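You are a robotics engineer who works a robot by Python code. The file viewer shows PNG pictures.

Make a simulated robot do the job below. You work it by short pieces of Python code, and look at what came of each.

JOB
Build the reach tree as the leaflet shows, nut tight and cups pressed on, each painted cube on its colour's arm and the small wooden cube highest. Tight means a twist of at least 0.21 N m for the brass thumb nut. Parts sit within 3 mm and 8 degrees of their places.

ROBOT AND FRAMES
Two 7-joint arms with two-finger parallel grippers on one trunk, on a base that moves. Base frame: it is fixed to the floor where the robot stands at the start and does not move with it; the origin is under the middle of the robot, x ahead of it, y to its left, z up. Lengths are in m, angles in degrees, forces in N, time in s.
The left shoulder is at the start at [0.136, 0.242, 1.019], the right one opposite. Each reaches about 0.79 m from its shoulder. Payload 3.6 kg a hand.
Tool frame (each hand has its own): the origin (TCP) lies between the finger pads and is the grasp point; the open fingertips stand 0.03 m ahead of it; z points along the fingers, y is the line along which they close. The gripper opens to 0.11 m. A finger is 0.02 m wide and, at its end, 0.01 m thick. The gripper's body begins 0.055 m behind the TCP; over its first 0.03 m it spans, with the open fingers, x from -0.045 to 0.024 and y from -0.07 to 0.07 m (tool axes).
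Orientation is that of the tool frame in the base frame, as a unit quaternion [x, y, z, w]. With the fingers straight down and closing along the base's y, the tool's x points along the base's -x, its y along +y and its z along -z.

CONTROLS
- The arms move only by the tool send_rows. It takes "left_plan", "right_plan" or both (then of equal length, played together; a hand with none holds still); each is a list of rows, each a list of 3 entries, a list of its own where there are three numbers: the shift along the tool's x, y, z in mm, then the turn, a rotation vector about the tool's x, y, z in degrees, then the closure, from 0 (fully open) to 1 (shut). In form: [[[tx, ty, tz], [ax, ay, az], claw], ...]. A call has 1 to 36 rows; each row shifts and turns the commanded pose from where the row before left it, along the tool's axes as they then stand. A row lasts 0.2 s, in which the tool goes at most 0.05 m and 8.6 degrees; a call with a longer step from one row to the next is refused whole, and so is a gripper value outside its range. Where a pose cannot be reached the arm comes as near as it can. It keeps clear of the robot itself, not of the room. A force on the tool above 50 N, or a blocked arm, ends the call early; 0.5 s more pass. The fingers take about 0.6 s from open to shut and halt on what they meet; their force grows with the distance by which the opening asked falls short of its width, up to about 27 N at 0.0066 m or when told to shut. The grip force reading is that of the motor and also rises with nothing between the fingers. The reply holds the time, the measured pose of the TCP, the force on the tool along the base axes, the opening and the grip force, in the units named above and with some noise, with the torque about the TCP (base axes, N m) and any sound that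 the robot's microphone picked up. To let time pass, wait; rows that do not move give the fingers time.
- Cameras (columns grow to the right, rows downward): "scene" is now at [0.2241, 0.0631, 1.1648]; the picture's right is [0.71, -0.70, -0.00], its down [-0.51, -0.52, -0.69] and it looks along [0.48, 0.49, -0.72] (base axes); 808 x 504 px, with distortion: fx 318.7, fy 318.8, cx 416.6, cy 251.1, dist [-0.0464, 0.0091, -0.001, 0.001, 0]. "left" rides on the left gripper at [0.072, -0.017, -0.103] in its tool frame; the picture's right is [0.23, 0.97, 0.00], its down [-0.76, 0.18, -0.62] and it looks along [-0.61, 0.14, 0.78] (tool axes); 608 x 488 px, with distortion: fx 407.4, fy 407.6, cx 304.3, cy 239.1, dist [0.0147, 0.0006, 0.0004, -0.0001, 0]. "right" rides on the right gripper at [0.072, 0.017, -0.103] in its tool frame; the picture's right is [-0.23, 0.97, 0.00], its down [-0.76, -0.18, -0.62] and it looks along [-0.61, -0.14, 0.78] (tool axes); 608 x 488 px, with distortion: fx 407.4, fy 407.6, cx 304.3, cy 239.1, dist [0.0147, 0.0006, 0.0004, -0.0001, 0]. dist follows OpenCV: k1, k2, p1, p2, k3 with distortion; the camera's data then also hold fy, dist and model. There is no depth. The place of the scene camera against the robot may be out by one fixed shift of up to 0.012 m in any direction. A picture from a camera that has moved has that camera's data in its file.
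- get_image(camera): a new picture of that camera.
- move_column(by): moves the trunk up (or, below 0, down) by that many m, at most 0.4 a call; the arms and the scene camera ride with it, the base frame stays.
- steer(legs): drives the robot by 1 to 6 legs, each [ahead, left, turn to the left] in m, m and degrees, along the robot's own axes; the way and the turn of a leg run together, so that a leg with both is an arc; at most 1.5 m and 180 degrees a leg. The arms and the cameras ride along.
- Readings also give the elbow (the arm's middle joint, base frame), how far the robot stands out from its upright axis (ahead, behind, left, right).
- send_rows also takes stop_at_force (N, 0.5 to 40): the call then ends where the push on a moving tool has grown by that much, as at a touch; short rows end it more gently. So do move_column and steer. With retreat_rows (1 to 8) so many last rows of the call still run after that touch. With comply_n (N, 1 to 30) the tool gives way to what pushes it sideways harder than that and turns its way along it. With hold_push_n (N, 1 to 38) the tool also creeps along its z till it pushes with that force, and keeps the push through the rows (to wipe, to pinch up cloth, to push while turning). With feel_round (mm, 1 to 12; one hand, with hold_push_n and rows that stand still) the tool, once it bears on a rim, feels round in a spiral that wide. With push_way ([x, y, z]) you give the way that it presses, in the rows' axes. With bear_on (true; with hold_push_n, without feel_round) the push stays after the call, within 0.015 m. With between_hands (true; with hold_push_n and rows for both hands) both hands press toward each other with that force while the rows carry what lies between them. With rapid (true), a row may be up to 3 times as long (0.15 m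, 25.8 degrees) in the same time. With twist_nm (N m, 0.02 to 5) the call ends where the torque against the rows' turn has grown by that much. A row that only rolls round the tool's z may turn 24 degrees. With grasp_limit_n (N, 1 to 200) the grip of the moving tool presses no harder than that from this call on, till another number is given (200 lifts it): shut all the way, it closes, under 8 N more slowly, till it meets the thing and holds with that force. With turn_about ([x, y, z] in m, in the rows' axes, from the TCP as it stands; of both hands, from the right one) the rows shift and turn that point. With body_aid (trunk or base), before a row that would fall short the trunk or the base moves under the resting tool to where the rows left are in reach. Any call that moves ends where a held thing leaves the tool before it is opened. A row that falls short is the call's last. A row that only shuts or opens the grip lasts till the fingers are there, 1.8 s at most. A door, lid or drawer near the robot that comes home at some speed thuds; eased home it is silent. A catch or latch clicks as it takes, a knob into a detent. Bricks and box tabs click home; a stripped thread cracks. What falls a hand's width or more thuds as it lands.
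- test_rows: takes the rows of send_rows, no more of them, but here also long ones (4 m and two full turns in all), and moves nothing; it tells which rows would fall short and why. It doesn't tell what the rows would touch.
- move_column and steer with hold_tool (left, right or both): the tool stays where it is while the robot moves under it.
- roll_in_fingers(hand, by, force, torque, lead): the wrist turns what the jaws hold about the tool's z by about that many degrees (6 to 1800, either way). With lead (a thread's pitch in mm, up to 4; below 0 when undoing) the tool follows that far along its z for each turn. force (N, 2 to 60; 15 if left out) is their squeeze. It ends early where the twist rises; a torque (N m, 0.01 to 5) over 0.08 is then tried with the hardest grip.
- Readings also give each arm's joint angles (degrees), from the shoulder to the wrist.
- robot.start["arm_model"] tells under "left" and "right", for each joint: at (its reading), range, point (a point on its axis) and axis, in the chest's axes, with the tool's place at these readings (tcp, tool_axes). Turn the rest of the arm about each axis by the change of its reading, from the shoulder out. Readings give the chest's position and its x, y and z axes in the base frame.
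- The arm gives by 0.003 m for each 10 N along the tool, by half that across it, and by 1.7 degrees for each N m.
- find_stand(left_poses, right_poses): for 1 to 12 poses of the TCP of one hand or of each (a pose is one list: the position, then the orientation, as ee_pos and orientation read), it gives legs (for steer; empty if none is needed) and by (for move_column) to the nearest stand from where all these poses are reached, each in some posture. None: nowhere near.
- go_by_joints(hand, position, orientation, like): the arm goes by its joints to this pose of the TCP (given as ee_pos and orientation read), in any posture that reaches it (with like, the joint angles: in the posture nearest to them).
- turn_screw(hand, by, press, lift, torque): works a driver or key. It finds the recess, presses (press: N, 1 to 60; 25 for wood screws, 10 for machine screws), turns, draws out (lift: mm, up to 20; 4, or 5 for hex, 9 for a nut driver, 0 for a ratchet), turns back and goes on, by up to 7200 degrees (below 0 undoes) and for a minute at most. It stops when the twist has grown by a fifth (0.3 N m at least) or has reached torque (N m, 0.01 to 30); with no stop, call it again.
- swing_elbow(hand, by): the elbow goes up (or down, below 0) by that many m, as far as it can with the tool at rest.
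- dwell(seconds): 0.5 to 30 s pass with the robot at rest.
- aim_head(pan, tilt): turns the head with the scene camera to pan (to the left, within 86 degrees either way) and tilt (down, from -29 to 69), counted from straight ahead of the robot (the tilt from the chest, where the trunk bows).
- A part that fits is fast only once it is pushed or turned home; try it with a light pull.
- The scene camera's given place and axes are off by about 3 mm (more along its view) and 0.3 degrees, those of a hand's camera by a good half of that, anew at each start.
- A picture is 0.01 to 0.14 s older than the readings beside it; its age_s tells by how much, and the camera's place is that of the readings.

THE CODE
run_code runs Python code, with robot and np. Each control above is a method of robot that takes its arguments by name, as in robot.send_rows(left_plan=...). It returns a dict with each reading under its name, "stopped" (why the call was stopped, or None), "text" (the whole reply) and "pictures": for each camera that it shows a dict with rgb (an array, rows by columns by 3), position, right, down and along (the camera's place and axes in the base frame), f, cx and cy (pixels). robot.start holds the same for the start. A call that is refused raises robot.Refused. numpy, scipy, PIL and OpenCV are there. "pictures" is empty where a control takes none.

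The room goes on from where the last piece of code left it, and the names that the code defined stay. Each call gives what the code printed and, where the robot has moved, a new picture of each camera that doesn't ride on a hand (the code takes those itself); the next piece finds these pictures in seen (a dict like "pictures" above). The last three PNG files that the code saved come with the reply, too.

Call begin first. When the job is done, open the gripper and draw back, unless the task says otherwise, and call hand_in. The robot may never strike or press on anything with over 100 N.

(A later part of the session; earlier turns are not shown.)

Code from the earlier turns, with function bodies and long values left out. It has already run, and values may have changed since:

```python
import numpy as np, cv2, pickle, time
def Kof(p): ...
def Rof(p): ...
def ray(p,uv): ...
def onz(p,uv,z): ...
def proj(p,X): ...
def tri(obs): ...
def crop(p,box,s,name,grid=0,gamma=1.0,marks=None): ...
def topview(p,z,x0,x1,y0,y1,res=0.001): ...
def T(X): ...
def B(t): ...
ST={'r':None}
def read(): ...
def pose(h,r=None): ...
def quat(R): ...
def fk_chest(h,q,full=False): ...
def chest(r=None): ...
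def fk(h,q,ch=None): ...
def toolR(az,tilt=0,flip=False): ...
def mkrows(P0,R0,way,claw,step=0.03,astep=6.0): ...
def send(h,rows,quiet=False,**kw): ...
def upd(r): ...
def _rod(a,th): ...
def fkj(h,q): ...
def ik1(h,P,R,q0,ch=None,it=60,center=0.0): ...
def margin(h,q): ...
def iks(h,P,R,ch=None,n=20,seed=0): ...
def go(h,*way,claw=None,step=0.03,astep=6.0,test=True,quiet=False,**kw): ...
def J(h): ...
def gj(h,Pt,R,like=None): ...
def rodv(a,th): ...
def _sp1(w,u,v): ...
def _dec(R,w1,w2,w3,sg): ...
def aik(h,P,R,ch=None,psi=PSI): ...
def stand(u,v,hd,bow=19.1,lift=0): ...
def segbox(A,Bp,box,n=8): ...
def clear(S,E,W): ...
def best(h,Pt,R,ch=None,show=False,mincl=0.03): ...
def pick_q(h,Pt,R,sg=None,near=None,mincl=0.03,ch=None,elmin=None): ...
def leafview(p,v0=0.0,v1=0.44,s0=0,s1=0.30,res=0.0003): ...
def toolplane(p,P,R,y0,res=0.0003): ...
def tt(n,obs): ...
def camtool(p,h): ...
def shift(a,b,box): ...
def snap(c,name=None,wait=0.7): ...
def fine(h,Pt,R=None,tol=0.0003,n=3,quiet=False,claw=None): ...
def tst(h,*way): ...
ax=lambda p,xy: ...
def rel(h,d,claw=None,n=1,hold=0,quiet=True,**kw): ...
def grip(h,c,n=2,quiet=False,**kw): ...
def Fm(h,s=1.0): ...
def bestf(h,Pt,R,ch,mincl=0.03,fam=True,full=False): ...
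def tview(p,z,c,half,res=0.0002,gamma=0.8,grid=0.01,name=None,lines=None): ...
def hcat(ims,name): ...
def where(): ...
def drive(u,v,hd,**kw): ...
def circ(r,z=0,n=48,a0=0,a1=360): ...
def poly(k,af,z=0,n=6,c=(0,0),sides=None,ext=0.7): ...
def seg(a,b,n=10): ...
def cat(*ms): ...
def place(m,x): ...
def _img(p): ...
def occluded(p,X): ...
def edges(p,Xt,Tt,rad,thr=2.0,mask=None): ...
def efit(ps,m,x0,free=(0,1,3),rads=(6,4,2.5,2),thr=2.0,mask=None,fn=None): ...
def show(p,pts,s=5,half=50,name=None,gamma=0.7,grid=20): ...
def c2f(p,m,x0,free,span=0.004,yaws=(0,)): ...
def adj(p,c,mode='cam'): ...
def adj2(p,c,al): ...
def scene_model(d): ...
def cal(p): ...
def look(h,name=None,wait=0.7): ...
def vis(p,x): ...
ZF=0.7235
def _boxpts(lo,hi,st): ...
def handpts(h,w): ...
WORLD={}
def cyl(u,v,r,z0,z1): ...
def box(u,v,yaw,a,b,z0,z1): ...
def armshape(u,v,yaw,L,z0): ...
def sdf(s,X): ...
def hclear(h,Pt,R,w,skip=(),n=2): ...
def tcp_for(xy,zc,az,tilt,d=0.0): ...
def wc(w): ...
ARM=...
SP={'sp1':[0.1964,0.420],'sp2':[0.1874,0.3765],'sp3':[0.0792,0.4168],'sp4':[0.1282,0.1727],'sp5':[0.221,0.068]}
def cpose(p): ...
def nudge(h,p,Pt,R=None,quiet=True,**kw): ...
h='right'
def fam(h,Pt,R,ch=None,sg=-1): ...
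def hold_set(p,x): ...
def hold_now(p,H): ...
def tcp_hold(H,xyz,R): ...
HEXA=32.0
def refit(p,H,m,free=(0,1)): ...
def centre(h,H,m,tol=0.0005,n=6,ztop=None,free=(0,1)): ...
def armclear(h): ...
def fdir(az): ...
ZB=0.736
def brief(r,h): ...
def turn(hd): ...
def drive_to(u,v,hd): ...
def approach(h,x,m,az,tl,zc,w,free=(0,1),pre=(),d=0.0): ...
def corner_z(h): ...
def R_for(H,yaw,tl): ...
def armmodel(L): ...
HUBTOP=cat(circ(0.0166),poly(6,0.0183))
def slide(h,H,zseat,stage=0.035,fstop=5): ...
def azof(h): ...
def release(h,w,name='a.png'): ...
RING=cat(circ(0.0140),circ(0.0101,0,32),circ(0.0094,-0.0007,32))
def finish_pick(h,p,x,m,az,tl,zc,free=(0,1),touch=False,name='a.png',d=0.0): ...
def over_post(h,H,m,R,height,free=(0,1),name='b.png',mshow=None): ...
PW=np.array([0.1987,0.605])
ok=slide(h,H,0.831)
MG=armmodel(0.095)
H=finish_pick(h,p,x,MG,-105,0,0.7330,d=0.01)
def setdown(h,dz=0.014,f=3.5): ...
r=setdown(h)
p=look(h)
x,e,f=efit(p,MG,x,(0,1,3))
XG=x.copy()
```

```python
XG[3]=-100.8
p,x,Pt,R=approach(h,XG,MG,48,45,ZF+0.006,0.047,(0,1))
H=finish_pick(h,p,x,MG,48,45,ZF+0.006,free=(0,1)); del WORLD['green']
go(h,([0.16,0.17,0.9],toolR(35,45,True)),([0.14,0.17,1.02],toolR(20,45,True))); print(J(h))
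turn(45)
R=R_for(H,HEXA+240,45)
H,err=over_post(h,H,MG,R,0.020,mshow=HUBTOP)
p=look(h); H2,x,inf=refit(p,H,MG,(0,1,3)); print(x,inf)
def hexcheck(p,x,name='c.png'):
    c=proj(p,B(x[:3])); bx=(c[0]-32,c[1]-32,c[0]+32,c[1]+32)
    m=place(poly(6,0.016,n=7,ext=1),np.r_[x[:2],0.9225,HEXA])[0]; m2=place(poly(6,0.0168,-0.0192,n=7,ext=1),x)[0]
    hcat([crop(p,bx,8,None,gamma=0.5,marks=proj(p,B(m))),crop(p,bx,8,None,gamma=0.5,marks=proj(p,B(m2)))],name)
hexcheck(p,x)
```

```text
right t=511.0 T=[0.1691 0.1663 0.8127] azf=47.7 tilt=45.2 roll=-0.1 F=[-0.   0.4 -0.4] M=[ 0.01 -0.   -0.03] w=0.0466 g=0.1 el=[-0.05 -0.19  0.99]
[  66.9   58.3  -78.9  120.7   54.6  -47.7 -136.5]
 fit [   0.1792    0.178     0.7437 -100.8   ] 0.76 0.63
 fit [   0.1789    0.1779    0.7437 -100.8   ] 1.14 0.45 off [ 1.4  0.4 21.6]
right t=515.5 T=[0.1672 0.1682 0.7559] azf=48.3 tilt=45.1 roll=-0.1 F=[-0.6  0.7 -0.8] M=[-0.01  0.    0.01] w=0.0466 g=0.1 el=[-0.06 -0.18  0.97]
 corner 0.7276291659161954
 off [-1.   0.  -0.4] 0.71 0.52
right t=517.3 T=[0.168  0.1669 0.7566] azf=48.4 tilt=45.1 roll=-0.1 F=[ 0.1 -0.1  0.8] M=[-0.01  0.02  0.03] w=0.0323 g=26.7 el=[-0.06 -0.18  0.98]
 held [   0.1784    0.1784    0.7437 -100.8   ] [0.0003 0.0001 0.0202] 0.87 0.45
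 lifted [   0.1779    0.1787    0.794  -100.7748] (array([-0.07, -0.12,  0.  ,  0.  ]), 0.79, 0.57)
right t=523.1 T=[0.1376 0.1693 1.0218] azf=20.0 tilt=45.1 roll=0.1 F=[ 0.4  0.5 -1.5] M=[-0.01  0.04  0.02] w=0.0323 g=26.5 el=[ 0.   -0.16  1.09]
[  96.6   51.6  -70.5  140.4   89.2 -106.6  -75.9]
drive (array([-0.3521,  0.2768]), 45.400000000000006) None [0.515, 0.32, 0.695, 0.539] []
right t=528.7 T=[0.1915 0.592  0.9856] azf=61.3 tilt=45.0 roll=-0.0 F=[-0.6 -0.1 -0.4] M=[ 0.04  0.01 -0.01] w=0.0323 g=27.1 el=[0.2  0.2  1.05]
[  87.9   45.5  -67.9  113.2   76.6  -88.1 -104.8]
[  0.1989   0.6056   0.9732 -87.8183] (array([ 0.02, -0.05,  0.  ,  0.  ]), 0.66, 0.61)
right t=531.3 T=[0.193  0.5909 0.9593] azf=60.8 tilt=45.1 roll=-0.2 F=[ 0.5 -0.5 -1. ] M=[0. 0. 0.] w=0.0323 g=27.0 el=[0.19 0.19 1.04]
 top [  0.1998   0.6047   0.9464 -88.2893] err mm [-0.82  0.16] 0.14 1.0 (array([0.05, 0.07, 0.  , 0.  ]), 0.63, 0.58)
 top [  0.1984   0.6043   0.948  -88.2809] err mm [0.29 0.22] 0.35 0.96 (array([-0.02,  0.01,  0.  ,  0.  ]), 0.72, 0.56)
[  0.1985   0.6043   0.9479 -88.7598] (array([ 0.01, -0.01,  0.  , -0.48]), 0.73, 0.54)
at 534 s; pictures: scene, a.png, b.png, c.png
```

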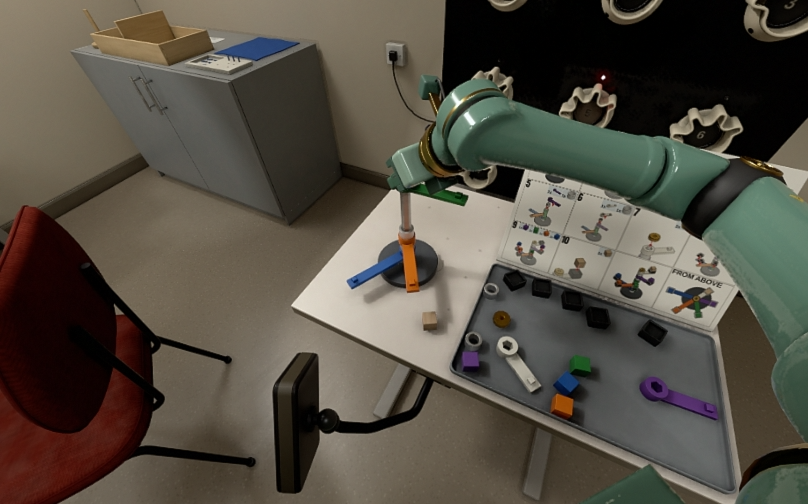

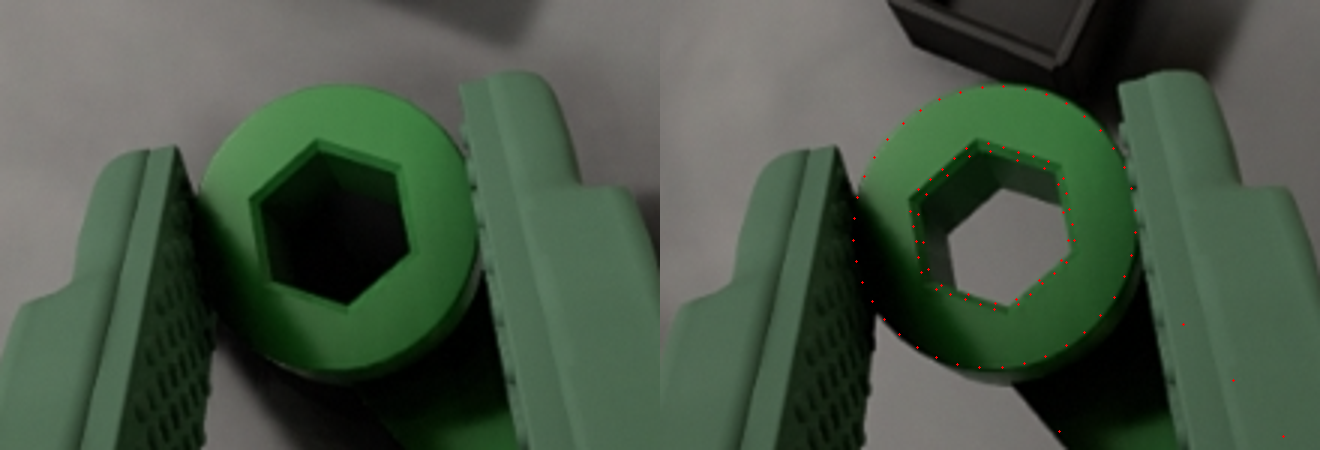

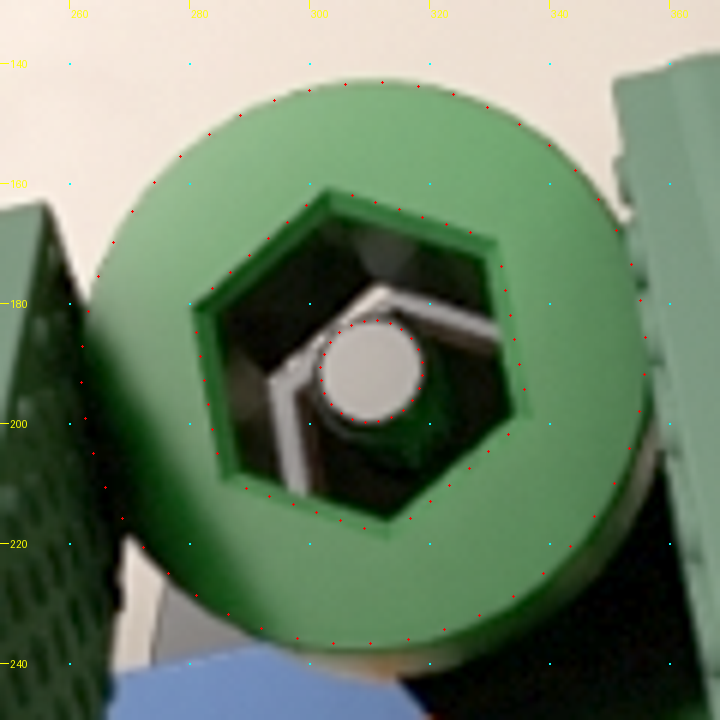

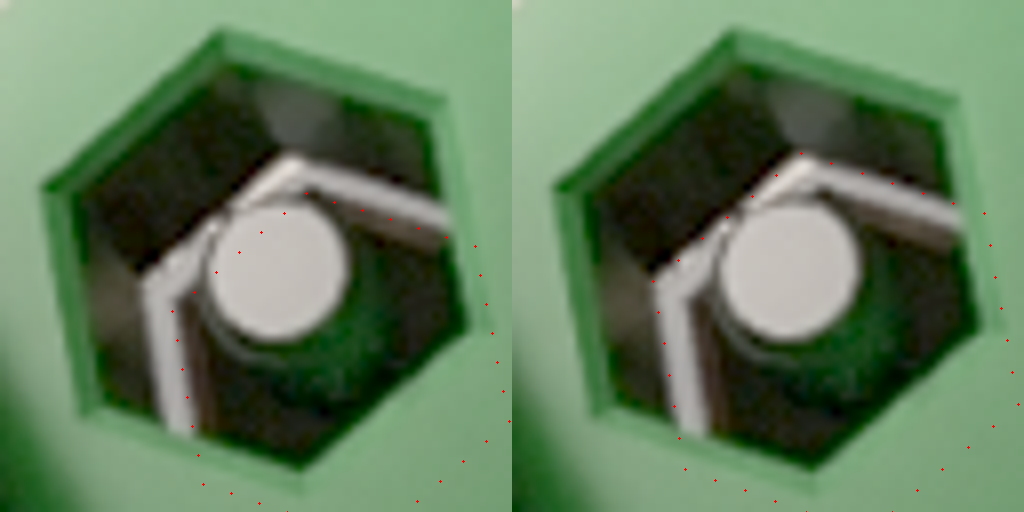

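```python
rel(h,[0,0,-0.016],n=12,stop_at_force=4,quiet=False)
ok=slide(h,H,0.851); print(ok)
assert ok
p=release(h,0.05)
WORLD['tgreen']=armshape(*PW,272,0.095,0.831)
ch=stand(-0.358,0.28,22,13.1,0.074)
for k in ('sp1','sp3'):
  for zc in (0.004,0.007):
    for az in (70,80,90,100,110):
        Pt,R=tcp_for(SP[k],ZF+zc,az,45)
        print(k,zc,az,hclear(h,Pt,R,0.036,((k,'fing'),),3),bestf(h,Pt,R,ch,0.02))
```

```text
right t=536.2 T=[0.1906 0.593  0.9511] azf=60.8 tilt=45.1 roll=-0.2 F=[ 1.7 -0.4 -0.3] M=[ 0.02  0.   -0.01] w=0.0323 g=26.8 el=[0.19 0.2  1.03] | stopped in row 10 (right hand): the force on the tool changed by as much as was asked
 z 0.9371 F [ 2.5  0.7 -1. ] xy [0.1977 0.6055] el [0.19 0.2  1.03] 0.102
 z 0.9024 F [2.1 0.1 0.1] xy [0.1975 0.6052] el [0.19 0.19 1.02] 0.103
 z 0.8666 F [ 2.1  0.4 -0.1] xy [0.1975 0.605 ] el [0.18 0.19 1.  ] 0.107
 z 0.8564 F [0.4 2.7 0.5] xy [0.1984 0.6046] el [0.18 0.19 0.99] 0.109
 z 0.8512 F [-0.3 -0.6  0.2] xy [0.199  0.6049] el [0.18 0.19 0.99] 0.111
 z 0.851 F [-0.2 -0.8  1.6] xy [0.1994 0.6048] el [0.18 0.19 0.99] 0.111
True
right t=553.1 T=[0.1681 0.5478 0.9143] azf=60.7 tilt=45.2 roll=-0.1 F=[ 0.9 -0.9  0.5] M=[-0.01 -0.02  0.01] w=0.0504 g=0.1 el=[0.19 0.15 1.02]
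right t=555.2 T=[0.1305 0.5207 1.0096] azf=50.1 tilt=45.2 roll=0.0 F=[-0.7  1.   0.1] M=[0.02 0.01 0.  ] w=0.0504 g=0.0 el=[0.2  0.18 1.07]
sp1 0.004 70 [(-0.9, 'fing', 'rim'), (4.0, 'fing', 'cup1'), (19.2, 'fing', 'nut')] 43
sp1 0.004 80 [(1.6, 'fing', 'rim'), (4.4, 'fing', 'cup1'), (16.0, 'fing', 'nut')] 47
sp1 0.004 90 [(4.3, 'fing', 'rim'), (5.5, 'fing', 'cup1'), (14.0, 'fing', 'nut')] 53
sp1 0.004 100 [(1.6, 'fing', 'rim'), (7.6, 'fing', 'cup1'), (13.3, 'fing', 'nut')] 59
sp1 0.004 110 [(-0.9, 'fing', 'rim'), (9.6, 'body', 'leaf'), (10.2, 'fing', 'cup1')] 57
sp1 0.007 70 [(0.5, 'fing', 'rim'), (5.2, 'fing', 'cup1'), (21.3, 'fing', 'nut')] 42
sp1 0.007 80 [(3.1, 'fing', 'rim'), (5.8, 'fing', 'cup1'), (18.0, 'fing', 'nut')] 47
sp1 0.007 90 [(6.4, 'fing', 'rim'), (7.4, 'fing', 'cup1'), (15.6, 'fing', 'nut')] 52
sp1 0.007 100 [(3.1, 'fing', 'rim'), (9.4, 'fing', 'cup1'), (14.9, 'fing', 'nut')] 59
sp1 0.007 110 [(0.5, 'fing', 'rim'), (9.7, 'body', 'leaf'), (12.2, 'fing', 'cup1')] 57
sp3 0.004 70 [(-6.2, 'fing', 'cp'), (0.4, 'fing', 'rim'), (10.4, 'fing', 'white')] 23
sp3 0.004 80 [(-5.6, 'fing', 'cp'), (3.3, 'fing', 'rim'), (13.6, 'fing', 'white')] 25
sp3 0.004 90 [(-4.0, 'fing', 'cp'), (6.7, 'fing', 'rim'), (16.2, 'fing', 'white')] 29
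sp3 0.004 100 [(-3.1, 'fing', 'cp'), (3.3, 'fing', 'rim'), (19.6, 'fing', 'nut')] 34
sp3 0.004 110 [(-3.1, 'fing', 'cp'), (0.4, 'fing', 'rim'), (17.2, 'fing', 'white')] 39
sp3 0.007 70 [(-4.4, 'fing', 'cp'), (2.4, 'fing', 'rim'), (12.7, 'fing', 'white')] 22
sp3 0.007 80 [(-5.0, 'fing', 'cp'), (5.4, 'fing', 'rim'), (15.7, 'fing', 'white')] 25
sp3 0.007 90 [(-4.0, 'fing', 'cp'), (8.7, 'fing', 'rim'), (18.2, 'fing', 'white')] 29
sp3 0.007 100 [(-3.0, 'fing', 'cp'), (5.4, 'fing', 'rim'), (21.4, 'fing', 'nut')] 33
sp3 0.007 110 [(-3.1, 'fing', 'cp'), (2.4, 'fing', 'rim'), (19.3, 'fing', 'white')] 39
at 555 s; pictures: scene, a.png
```

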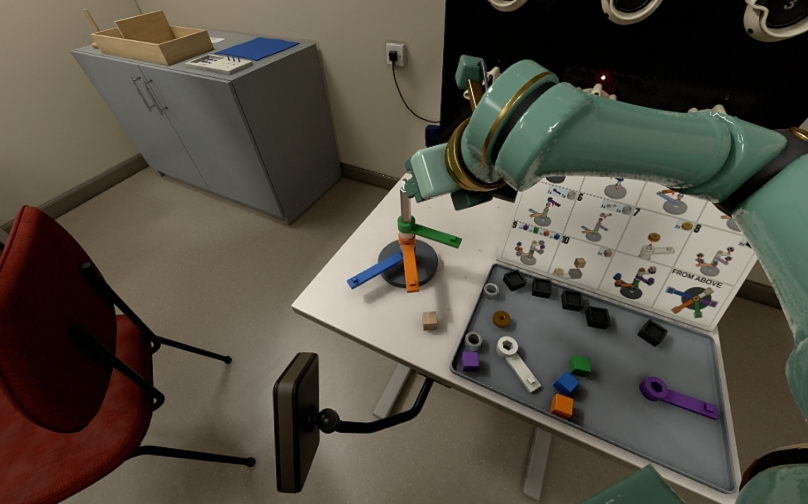

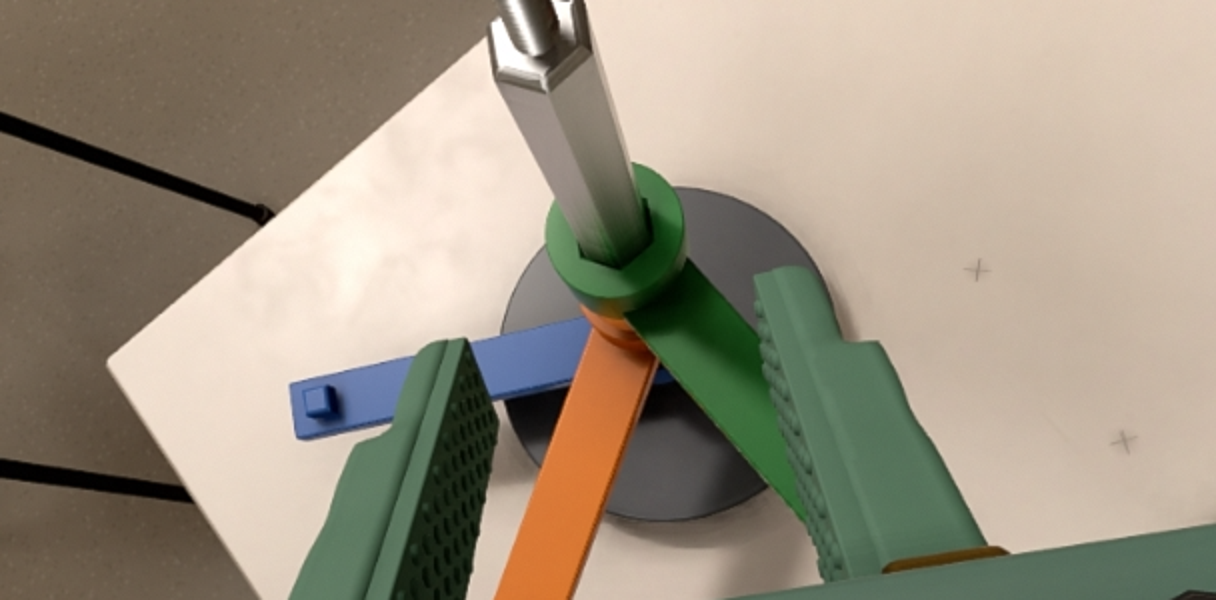

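```python
turn(30)
p,x,Pt,R=approach(h,np.array(SP['sp1']+[0.7425,0]),RING,88,45,ZF+0.0075,0.036,pre=[([0.18,0.38,0.93],toolR(65,45,True))])
print(hclear(h,Pt,R,0.036,(('sp1','fing'),),3))
crop(p,(150,80,480,300),4,'a.png',marks=proj(p,B(np.vstack([place(RING,x)[0],place(circ(0.0094,-0.0175),x)[0]]))))
```

```text
drive (array([-0.3553,  0.2795]), 29.700000000000003) None [0.545, 0.313, 0.695, 0.531] []
right t=561.3 T=[0.1969 0.4058 0.8131] azf=88.2 tilt=44.9 roll=-0.0 F=[ 0.2  0.2 -0.3] M=[-0.03 -0.01 -0.01] w=0.0353 g=0.0 el=[0.16 0.07 1.15]
[ 119.    42.1 -144.5  106.6   52.8   -0.3 -142.3]
 fit [0.1965 0.4203 0.7425 0.    ] 0.98 0.77
 fit [0.1966 0.4194 0.7425 0.    ] 0.79 0.71 off [-0.7 -0.4 20.4]
[(6.5, 'fing', 'rim'), (6.7, 'fing', 'cup1'), (16.1, 'fing', 'nut')]
at 564 s; pictures: scene, a.png
```

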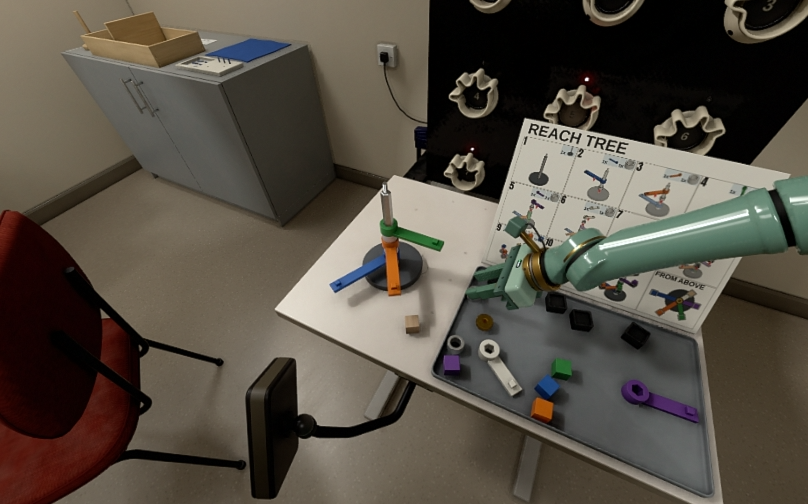

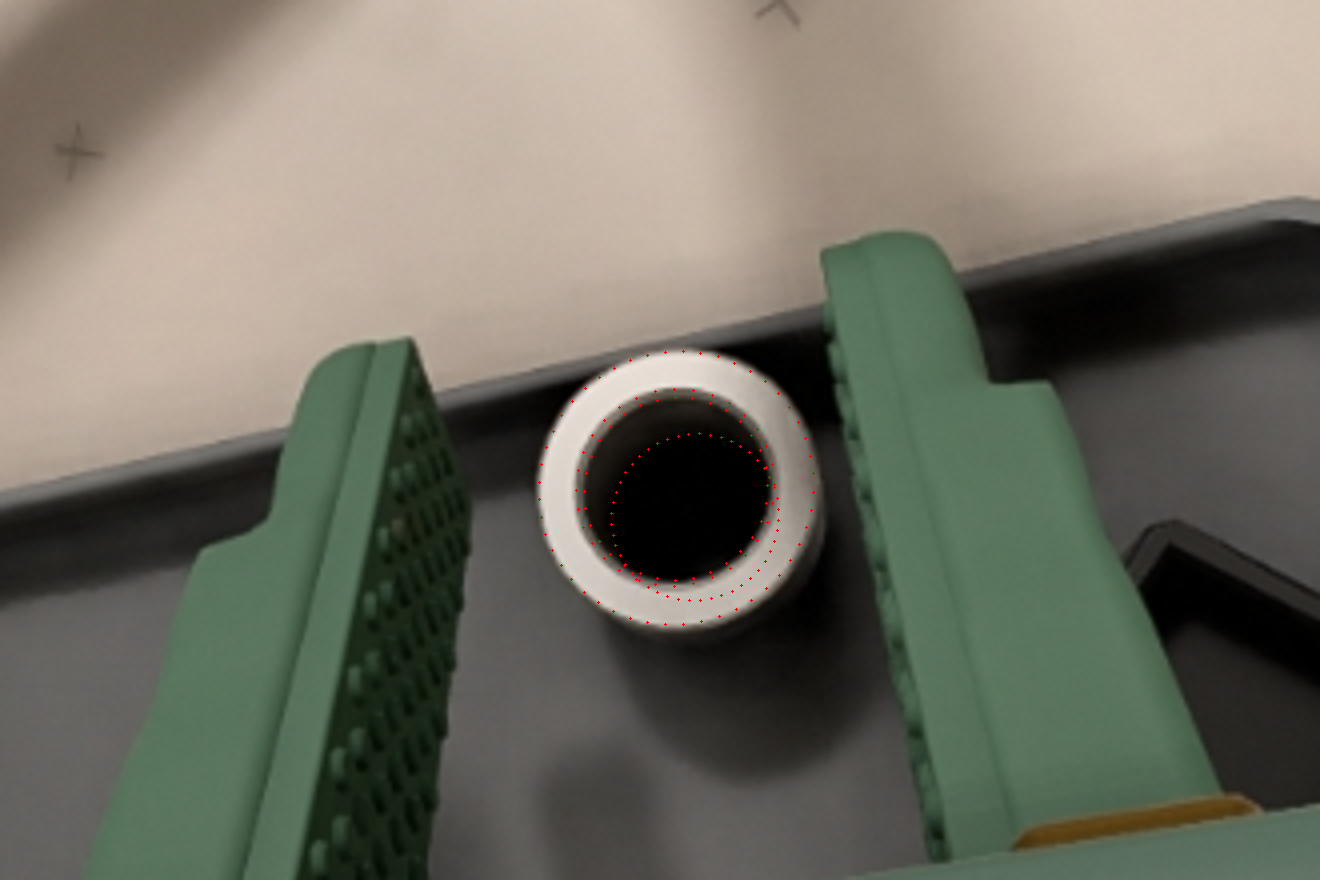

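```python
print(J(h)); brief(ST['r'],h); fam(h,Pt,R); print(); fam(h,Pt,R,sg=1)
```

```text
[ 109.9   43.6 -138.5  103.3   49.5   -2.2 -143. ]
right t=563.9 T=[0.1957 0.4041 0.7782] azf=88.0 tilt=45.0 roll=-0.0 F=[-0.2 -0.1 -0. ] M=[ 0.01  0.03 -0.05] w=0.0353 g=0.1 el=[0.16 0.06 1.12]
[ 111.   38. -146.  100.  -76.   -8.  -11.] 1 [0.16 0.09 1.12] 0.08
[ 105.   43. -136.  100.   48.   -2. -144.] 11 [0.16 0.07 1.1 ] 0.08
[ 52.  49. -61. 100.  84. -47. 171.] 1 [0.09 0.   0.94] 0.08
[ 43.  45. -48. 100.  84. -56. 170.] 2 [0.07 0.01 0.91] 0.08
[ 36.  39. -36. 100.  83. -64. 168.] 4 [0.05 0.02 0.89] 0.08
[ 31.  33. -27. 100.  82. -73. 167.] 5 [0.03 0.04 0.86] 0.07
[ 28.  26. -18. 100.  80. -81. 166.] 6 [0.   0.06 0.84] 0.05
[ 26.  19. -11. 100.  79. -90. 164.] 8 [-0.02  0.08  0.83] 0.04
[ 25.  12.  -4. 100.  77. -98. 162.] 10 [-0.04  0.11  0.81] 0.03
[  25.    4.    3.  100.   75. -105.  160.] 12 [-0.05  0.14  0.81] 0.04
[  26.   -3.   10.  100.   73. -112.  157.] 15 [-0.07  0.18  0.81] 0.05

[ 111.   38. -146.  100.  100.    8.  165.] 1 [0.16 0.09 1.12] 0.08
[ 105.   43. -136.  100. -133.    2.   35.] 11 [0.16 0.07 1.1 ] 0.08
[  97.   48. -123.  100. -103.   11.   -6.] 24 [0.15 0.04 1.07] 0.08
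[  86.   51. -108.  100. -105.   20.  -14.] 39 [0.14 0.02 1.04] 0.08
[  75.   53.  -92.  100. -109.   29.  -21.] 44 [0.13 0.01 1.01] 0.08
[  63.   52.  -76.  100. -115.   38.  -27.] 44 [0.11 0.   0.97] 0.08
[  52.   49.  -61.  100. -120.   47.  -33.] 44 [0.09 0.   0.94] 0.08
[  43.   45.  -48.  100. -126.   56.  -40.] 38 [0.07 0.01 0.91] 0.08
[  36.   39.  -36.  100. -132.   64.  -47.] 32 [0.05 0.02 0.89] 0.08
[  31.   33.  -27.  100. -139.   73.  -54.] 25 [0.03 0.04 0.86] 0.07
[  28.   26.  -18.  100. -146.   81.  -61.] 18 [0.   0.06 0.84] 0.05
[  26.   19.  -11.  100. -154.   90.  -69.] 10 [-0.02  0.08  0.83] 0.04
[  25.   12.   -4.  100. -162.   98.  -78.] 2 [-0.04  0.11  0.81] 0.03
at 564 s; pictures: none, as the robot has not moved
```

```python
Pt,R=tcp_for(x,ZF+0.0075,85,45); nudge(h,p,Pt+[0,0,0.016],R,step=0.002,quiet=False); print(J(h)); p=look(h)
H=finish_pick(h,p,x,RING,85,45,ZF+0.0075); del WORLD['sp1']; print(J(h))
p=look(h); x=hold_now(p,H)
show(p,np.vstack([place(RING,x)[0],place(circ(0.0094,-0.0175),x)[0]]),7,55,'b.png')
```

```text
right t=565.0 T=[0.1956 0.4051 0.7748] azf=84.9 tilt=45.0 roll=0.2 F=[ 1.  -0.6 -0.6] M=[ 0.   -0.01 -0.03] w=0.0353 g=0.0 el=[0.16 0.05 1.09]
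[ 104.1   46.7 -130.6  104.3   48.5   -9.3 -140.6]
right t=567.4 T=[0.1954 0.4053 0.7598] azf=84.9 tilt=45.0 roll=0.2 F=[-0.  -0.3  0.2] M=[0.   0.   0.03] w=0.0353 g=0.2 el=[0.16 0.05 1.08]
 corner 0.7315045915847277
 off [ 1.  -0.3  0.7] 0.72 0.75
right t=568.8 T=[0.1952 0.4053 0.7595] azf=85.1 tilt=45.1 roll=0.0 F=[-0.3 -0.  -0.1] M=[ 0.01 -0.04  0.05] w=0.0279 g=26.8 el=[0.16 0.05 1.08]
 held [0.1973 0.4203 0.7425 0.    ] [-0.0019  0.0001  0.0227] 0.68 0.62
 lifted [ 0.1972  0.419   0.7939 -0.044 ] (array([ 0.1 , -0.31,  0.  ,  0.  ]), 0.56, 0.64)
[ 114.2   46.2 -137.7  108.3   50.9   -7.3 -138.9]
at 573 s; pictures: scene, a.png, b.png
```

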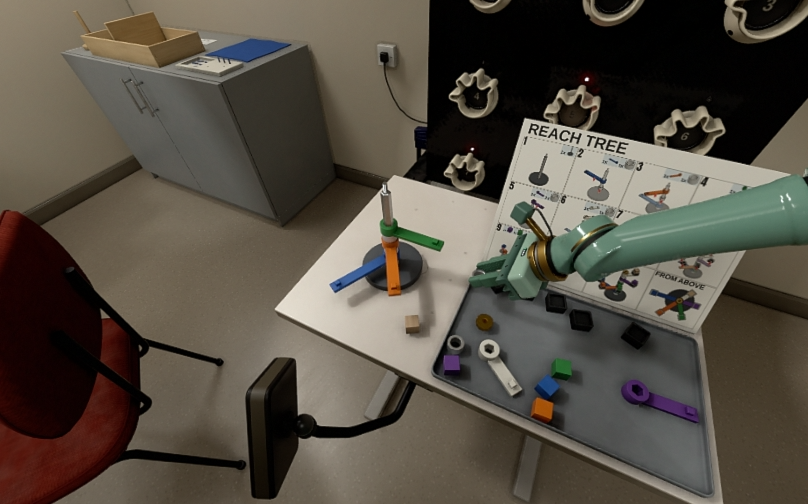

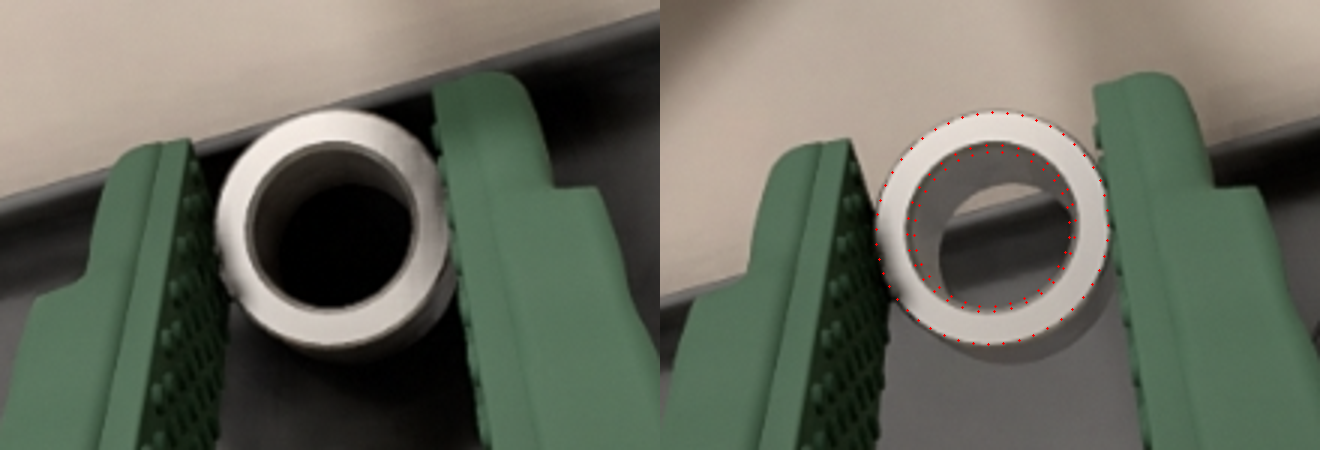

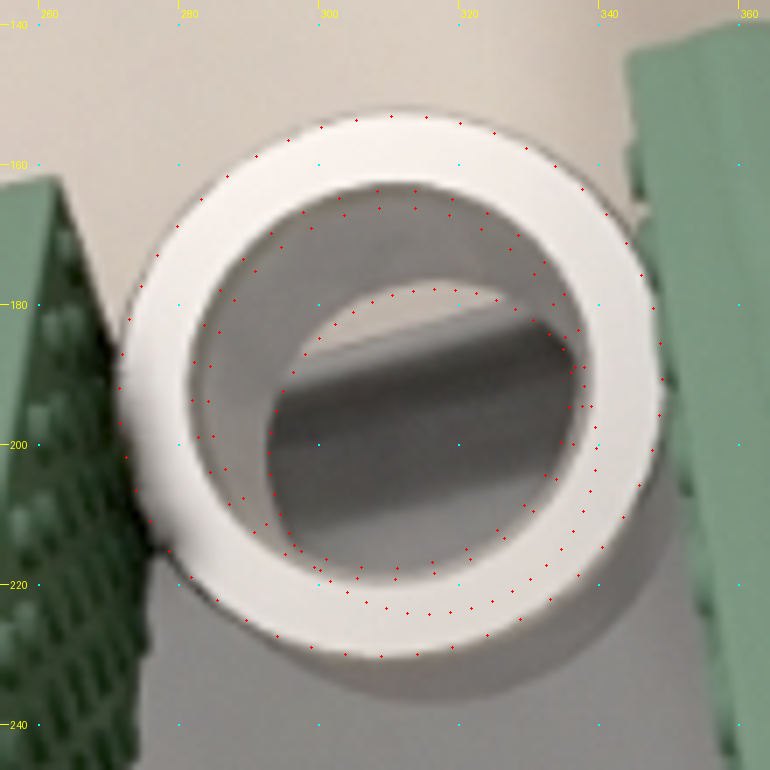

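```python
go(h,([0.18,0.39,0.88],toolR(65,45,True)),([0.14,0.38,1.02],toolR(35,45,True))); print(J(h))
turn(45)
H,err=over_post(h,H,RING,toolR(50,45,True),0.018)
assert err<0.001
rel(h,[0,0,-0.012],n=10,stop_at_force=4,quiet=False)
ok=slide(h,H,0.869); print(ok)
assert ok
p=release(h,0.046)
WORLD['stack']=[cyl(*PW,0.0142,ZB,0.869)]
```

```text
right t=575.5 T=[0.1393 0.3795 1.0187] azf=35.0 tilt=45.5 roll=-0.2 F=[0.4 0.1 0.4] M=[-0.01 -0.02 -0.03] w=0.0279 g=26.8 el=[0.14 0.04 1.21]
[ 131.9   47.6 -109.5  140.7   84.2  -90.4  -58.6]
drive (array([-0.356 ,  0.2822]), 44.900000000000006) None [0.509, 0.319, 0.697, 0.521] []
right t=579.5 T=[0.1896 0.5942 0.9883] azf=50.1 tilt=45.1 roll=0.1 F=[-0.  -0.5 -0.3] M=[-0.01  0.04 -0.03] w=0.0279 g=27.1 el=[0.19 0.22 1.17]
[ 119.5   42.  -107.6  113.3   75.2  -75.5  -80.4]
[  0.1994   0.6051   0.9714 -35.1874] (array([-0.21,  0.13,  0.  ,  0.  ]), 0.73, 0.67)
right t=581.8 T=[0.1892 0.5945 0.9602] azf=50.1 tilt=45.1 roll=0.1 F=[-0.4 -0.3 -0.6] M=[ 0.   -0.02 -0.03] w=0.0279 g=27.2 el=[0.19 0.22 1.16]
 top [  0.1988   0.6058   0.9443 -35.0893] err mm [-0.26 -0.19] 0.44 1.0 (array([-0.08, -0.01,  0.  ,  0.  ]), 0.77, 0.6)
right t=584.7 T=[0.1902 0.5938 0.9494] azf=50.1 tilt=45.1 roll=0.1 F=[ 0.5  0.3 -0.1] M=[-0.01  0.04 -0.03] w=0.0279 g=27.0 el=[0.19 0.22 1.15]
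 z 0.932 F [-0.2  0.1 -0.4] xy [0.1993 0.6049] el [0.19 0.22 1.15] 0.161
 z 0.8971 F [1.3 2.7 0.5] xy [0.198  0.6044] el [0.19 0.23 1.13] 0.145
 z 0.8751 F [ 0.   0.4 -0.3] xy [0.1985 0.6043] el [0.2  0.23 1.12] 0.137
 z 0.8694 F [ 0.9 -0.   2.2] xy [0.1983 0.6032] el [0.2  0.23 1.11] 0.135
True
right t=596.6 T=[0.1578 0.5562 0.9359] azf=50.1 tilt=45.1 roll=-0.0 F=[ 0.  -0.4 -0.7] M=[0.03 0.03 0.01] w=0.046 g=0.1 el=[0.2  0.2  1.14]
right t=598.5 T=[0.1288 0.5191 1.0097] azf=50.0 tilt=44.9 roll=0.1 F=[ 0.1  0.6 -0.2] M=[-0.01  0.   -0.02] w=0.046 g=0.0 el=[0.19 0.17 1.18]
at 598 s; pictures: scene, b.png, a.png
```

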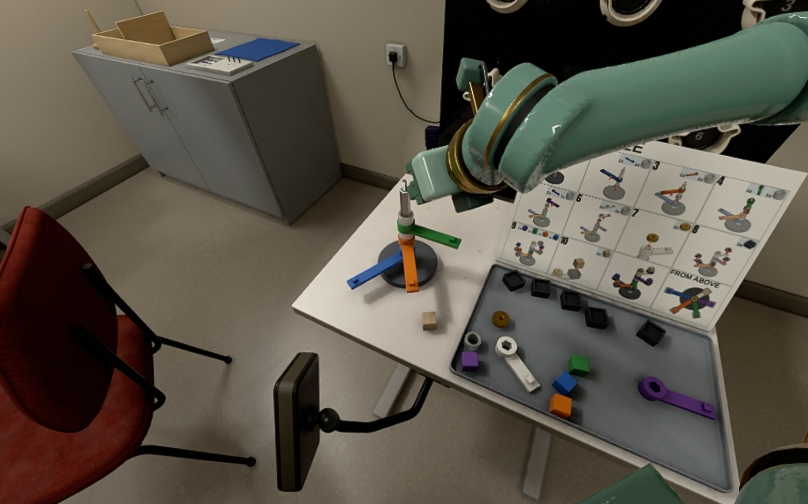

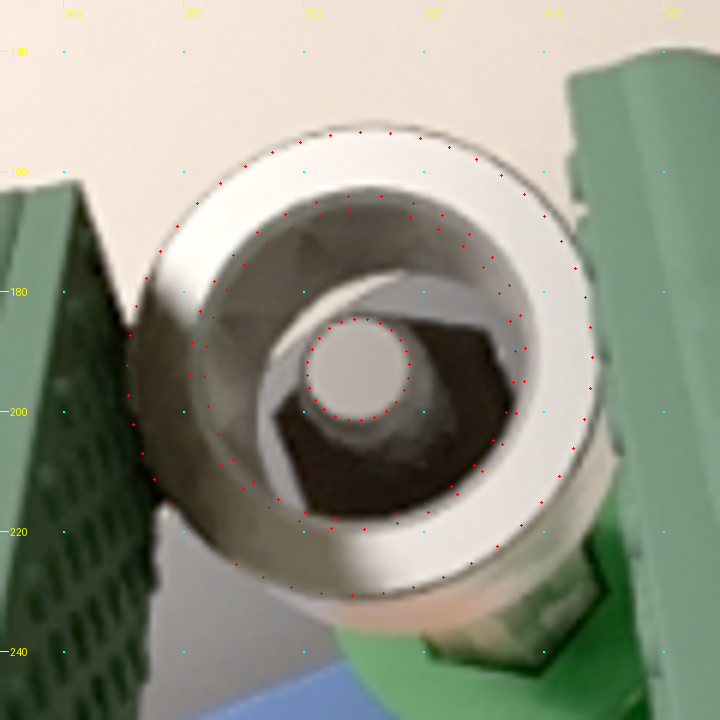

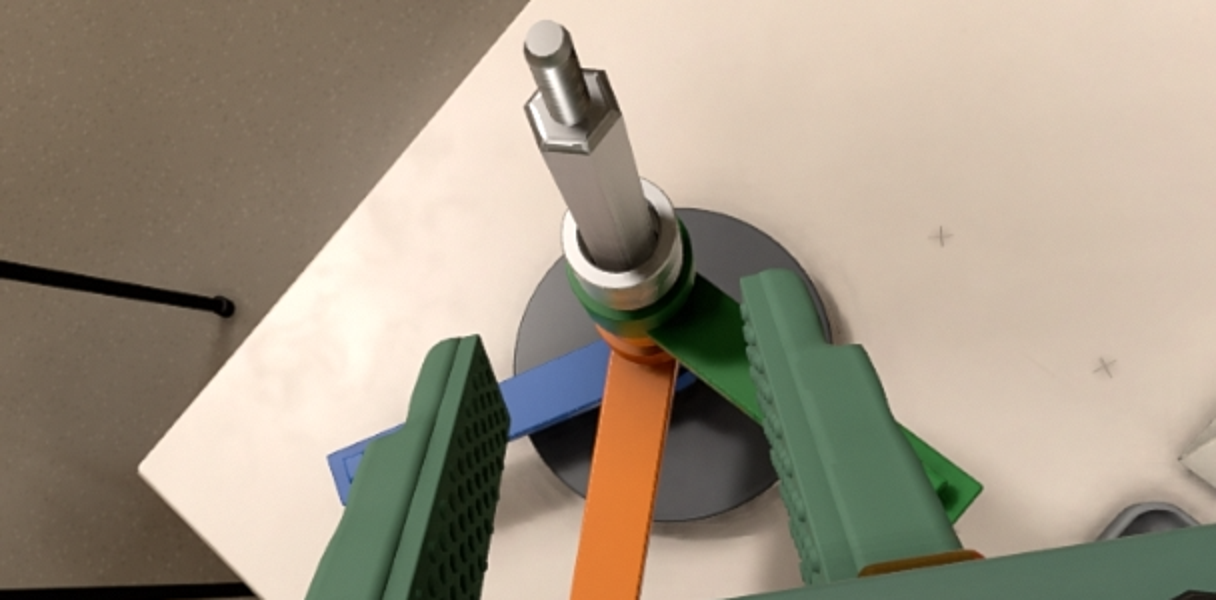

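```python
drive_to(-0.41,0.26,-3)
MP=armmodel(0.080)
p,x,Pt,R=approach(h,np.array([0.1188,0.1238,0.7437,-86.5]),MP,8,45,0.7325,0.047,(0,1,3))
print(hclear(h,Pt,R,0.047,(('purple','fing'),),3))
crop(p,(100,0,608,300),2.5,'a.png',marks=proj(p,B(place(MP,x)[0])))
```

```text
drive (array([-0.4101,  0.2595]), -3.0) None [0.542, 0.278, 0.695, 0.532] []
right t=605.4 T=[0.1071 0.1218 0.8175] azf=7.8 tilt=44.8 roll=0.3 F=[-0.5  0.6  0. ] M=[ 0.01  0.   -0.01] w=0.0467 g=0.1 el=[-0.06 -0.16  1.07]
[  96.9   35.1 -115.5  121.4   44.7  -81.4  -57.4]
 fit [  0.1189   0.1238   0.7437 -87.7161] 0.97 0.54
 fit [  0.1191   0.1238   0.7437 -87.9095] 0.86 0.58 off [ 0.   0.4 18.8]
[(36.4, 'body', 'rim'), (62.8, 'fing', 'rim'), (64.5, 'fing', 'cg')]
at 608 s; pictures: scene, a.png
```

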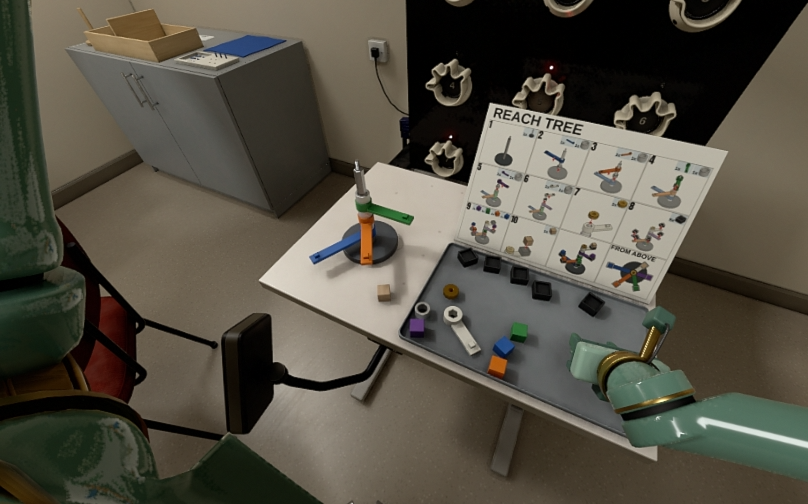

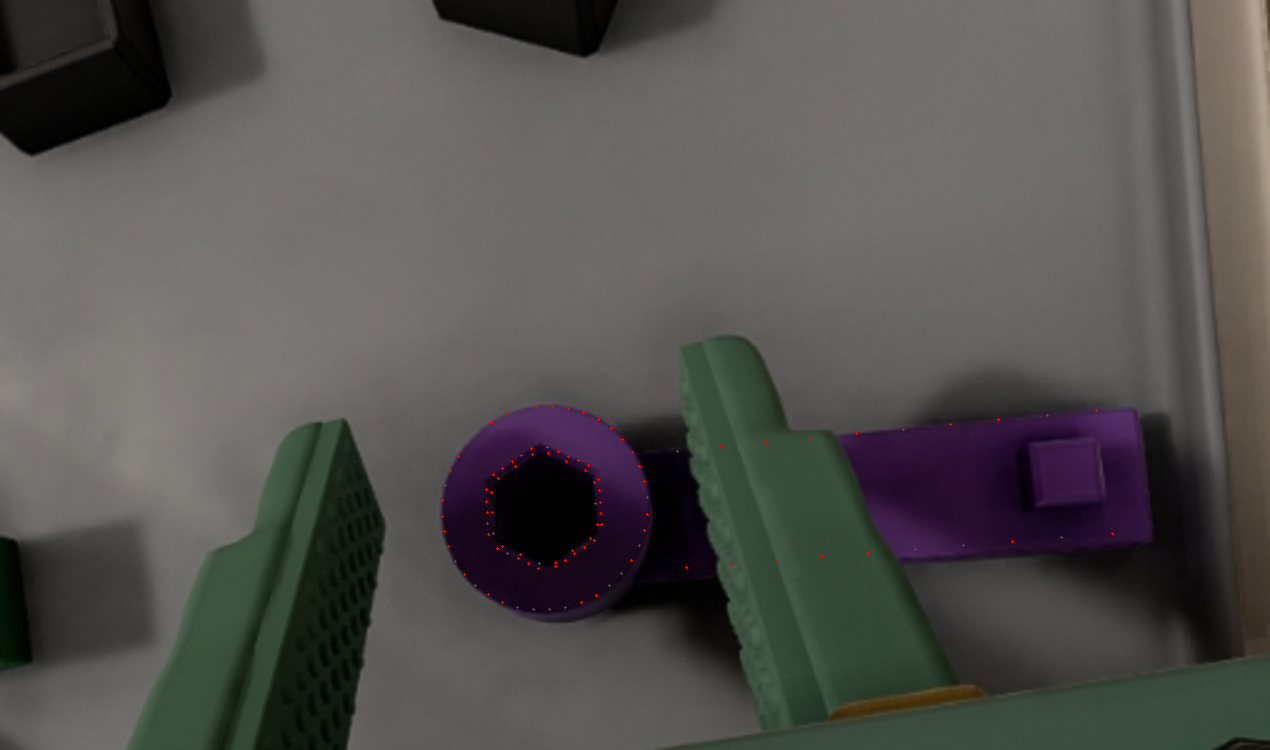

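```python
H=finish_pick(h,p,x,MP,8,45,0.7325,free=(0,1,3),touch=True); del WORLD['purple']
go(h,([0.11,0.12,0.92],None),([0.10,0.09,1.02],toolR(10,45,True))); print(J(h))
drive_to(-0.358,0.28,45)
R=R_for(H,HEXA+300,45)
H,err=over_post(h,H,MP,R,0.020,mshow=HUBTOP,free=(0,1,3))
p=look(h); H2,x,inf=refit(p,H,MP,(0,1,3)); print(x,inf)
hexcheck(p,x)
```

```text
right t=610.9 T=[0.1036 0.1203 0.7603] azf=8.2 tilt=45.1 roll=0.1 F=[ 1.  -0.4  1. ] M=[-0.01 -0.02 -0.02] w=0.0466 g=0.1 el=[-0.06 -0.15  1.03] | stopped in row 12 (right hand): the force on the tool changed by as much as was asked
 corner 0.7320487847746409
 off [-0.8  0.3  1.4] 0.95 0.73
right t=613.9 T=[0.1033 0.1193 0.7611] azf=8.2 tilt=45.1 roll=0.1 F=[-0.  -0.2 -0. ] M=[-0.02 -0.01 -0.04] w=0.0325 g=26.8 el=[-0.06 -0.15  1.03]
 held [  0.1185   0.123    0.7437 -87.7306] [-0.0026  0.      0.0233] 0.65 0.55
 lifted [  0.118    0.1234   0.7964 -87.7759] (array([ 0.05, -0.1 ,  0.  , -0.08]), 0.7, 0.54)
right t=619.7 T=[0.099  0.0899 1.0188] azf=9.9 tilt=44.9 roll=-0.4 F=[ 0.5 -0.3  0.4] M=[-0.01  0.   -0.02] w=0.0325 g=26.5 el=[-0.11 -0.21  1.18]
[ 123.5   47.8 -102.6  132.3   81.7  -83.6  -75.3]
drive (array([-0.3554,  0.2796]), 44.2) None [0.549, 0.315, 0.695, 0.521] []
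right t=626.2 T=[0.1932 0.5897 0.9906] azf=68.0 tilt=45.2 roll=0.3 F=[-0.3  0.1 -0.8] M=[-0.03  0.01  0.01] w=0.0325 g=26.8 el=[0.2  0.18 1.14]
[ 113.    48.5  -99.4  111.3   78.4  -62.  -112.1]
[  0.1997   0.6041   0.9737 -28.3912] (array([ 0.12, -0.07,  0.  , -0.3 ]), 0.49, 0.7)
right t=628.6 T=[0.1918 0.5909 0.9628] azf=67.9 tilt=44.8 roll=-0.1 F=[-0.2 -0.2  0.4] M=[0.02 0.   0.  ] w=0.0325 g=27.3 el=[0.2  0.18 1.13]
 top [  0.1985   0.6043   0.9464 -28.8095] err mm [0.41 0.28] 0.13 1.0 (array([-0.05,  0.03,  0.  , -0.4 ]), 0.47, 0.61)
[  0.1984   0.6043   0.9463 -28.8024] (array([ 0.01, -0.  ,  0.  ,  0.  ]), 0.47, 0.6)
at 630 s; pictures: scene, a.png, b.png, c.png
```

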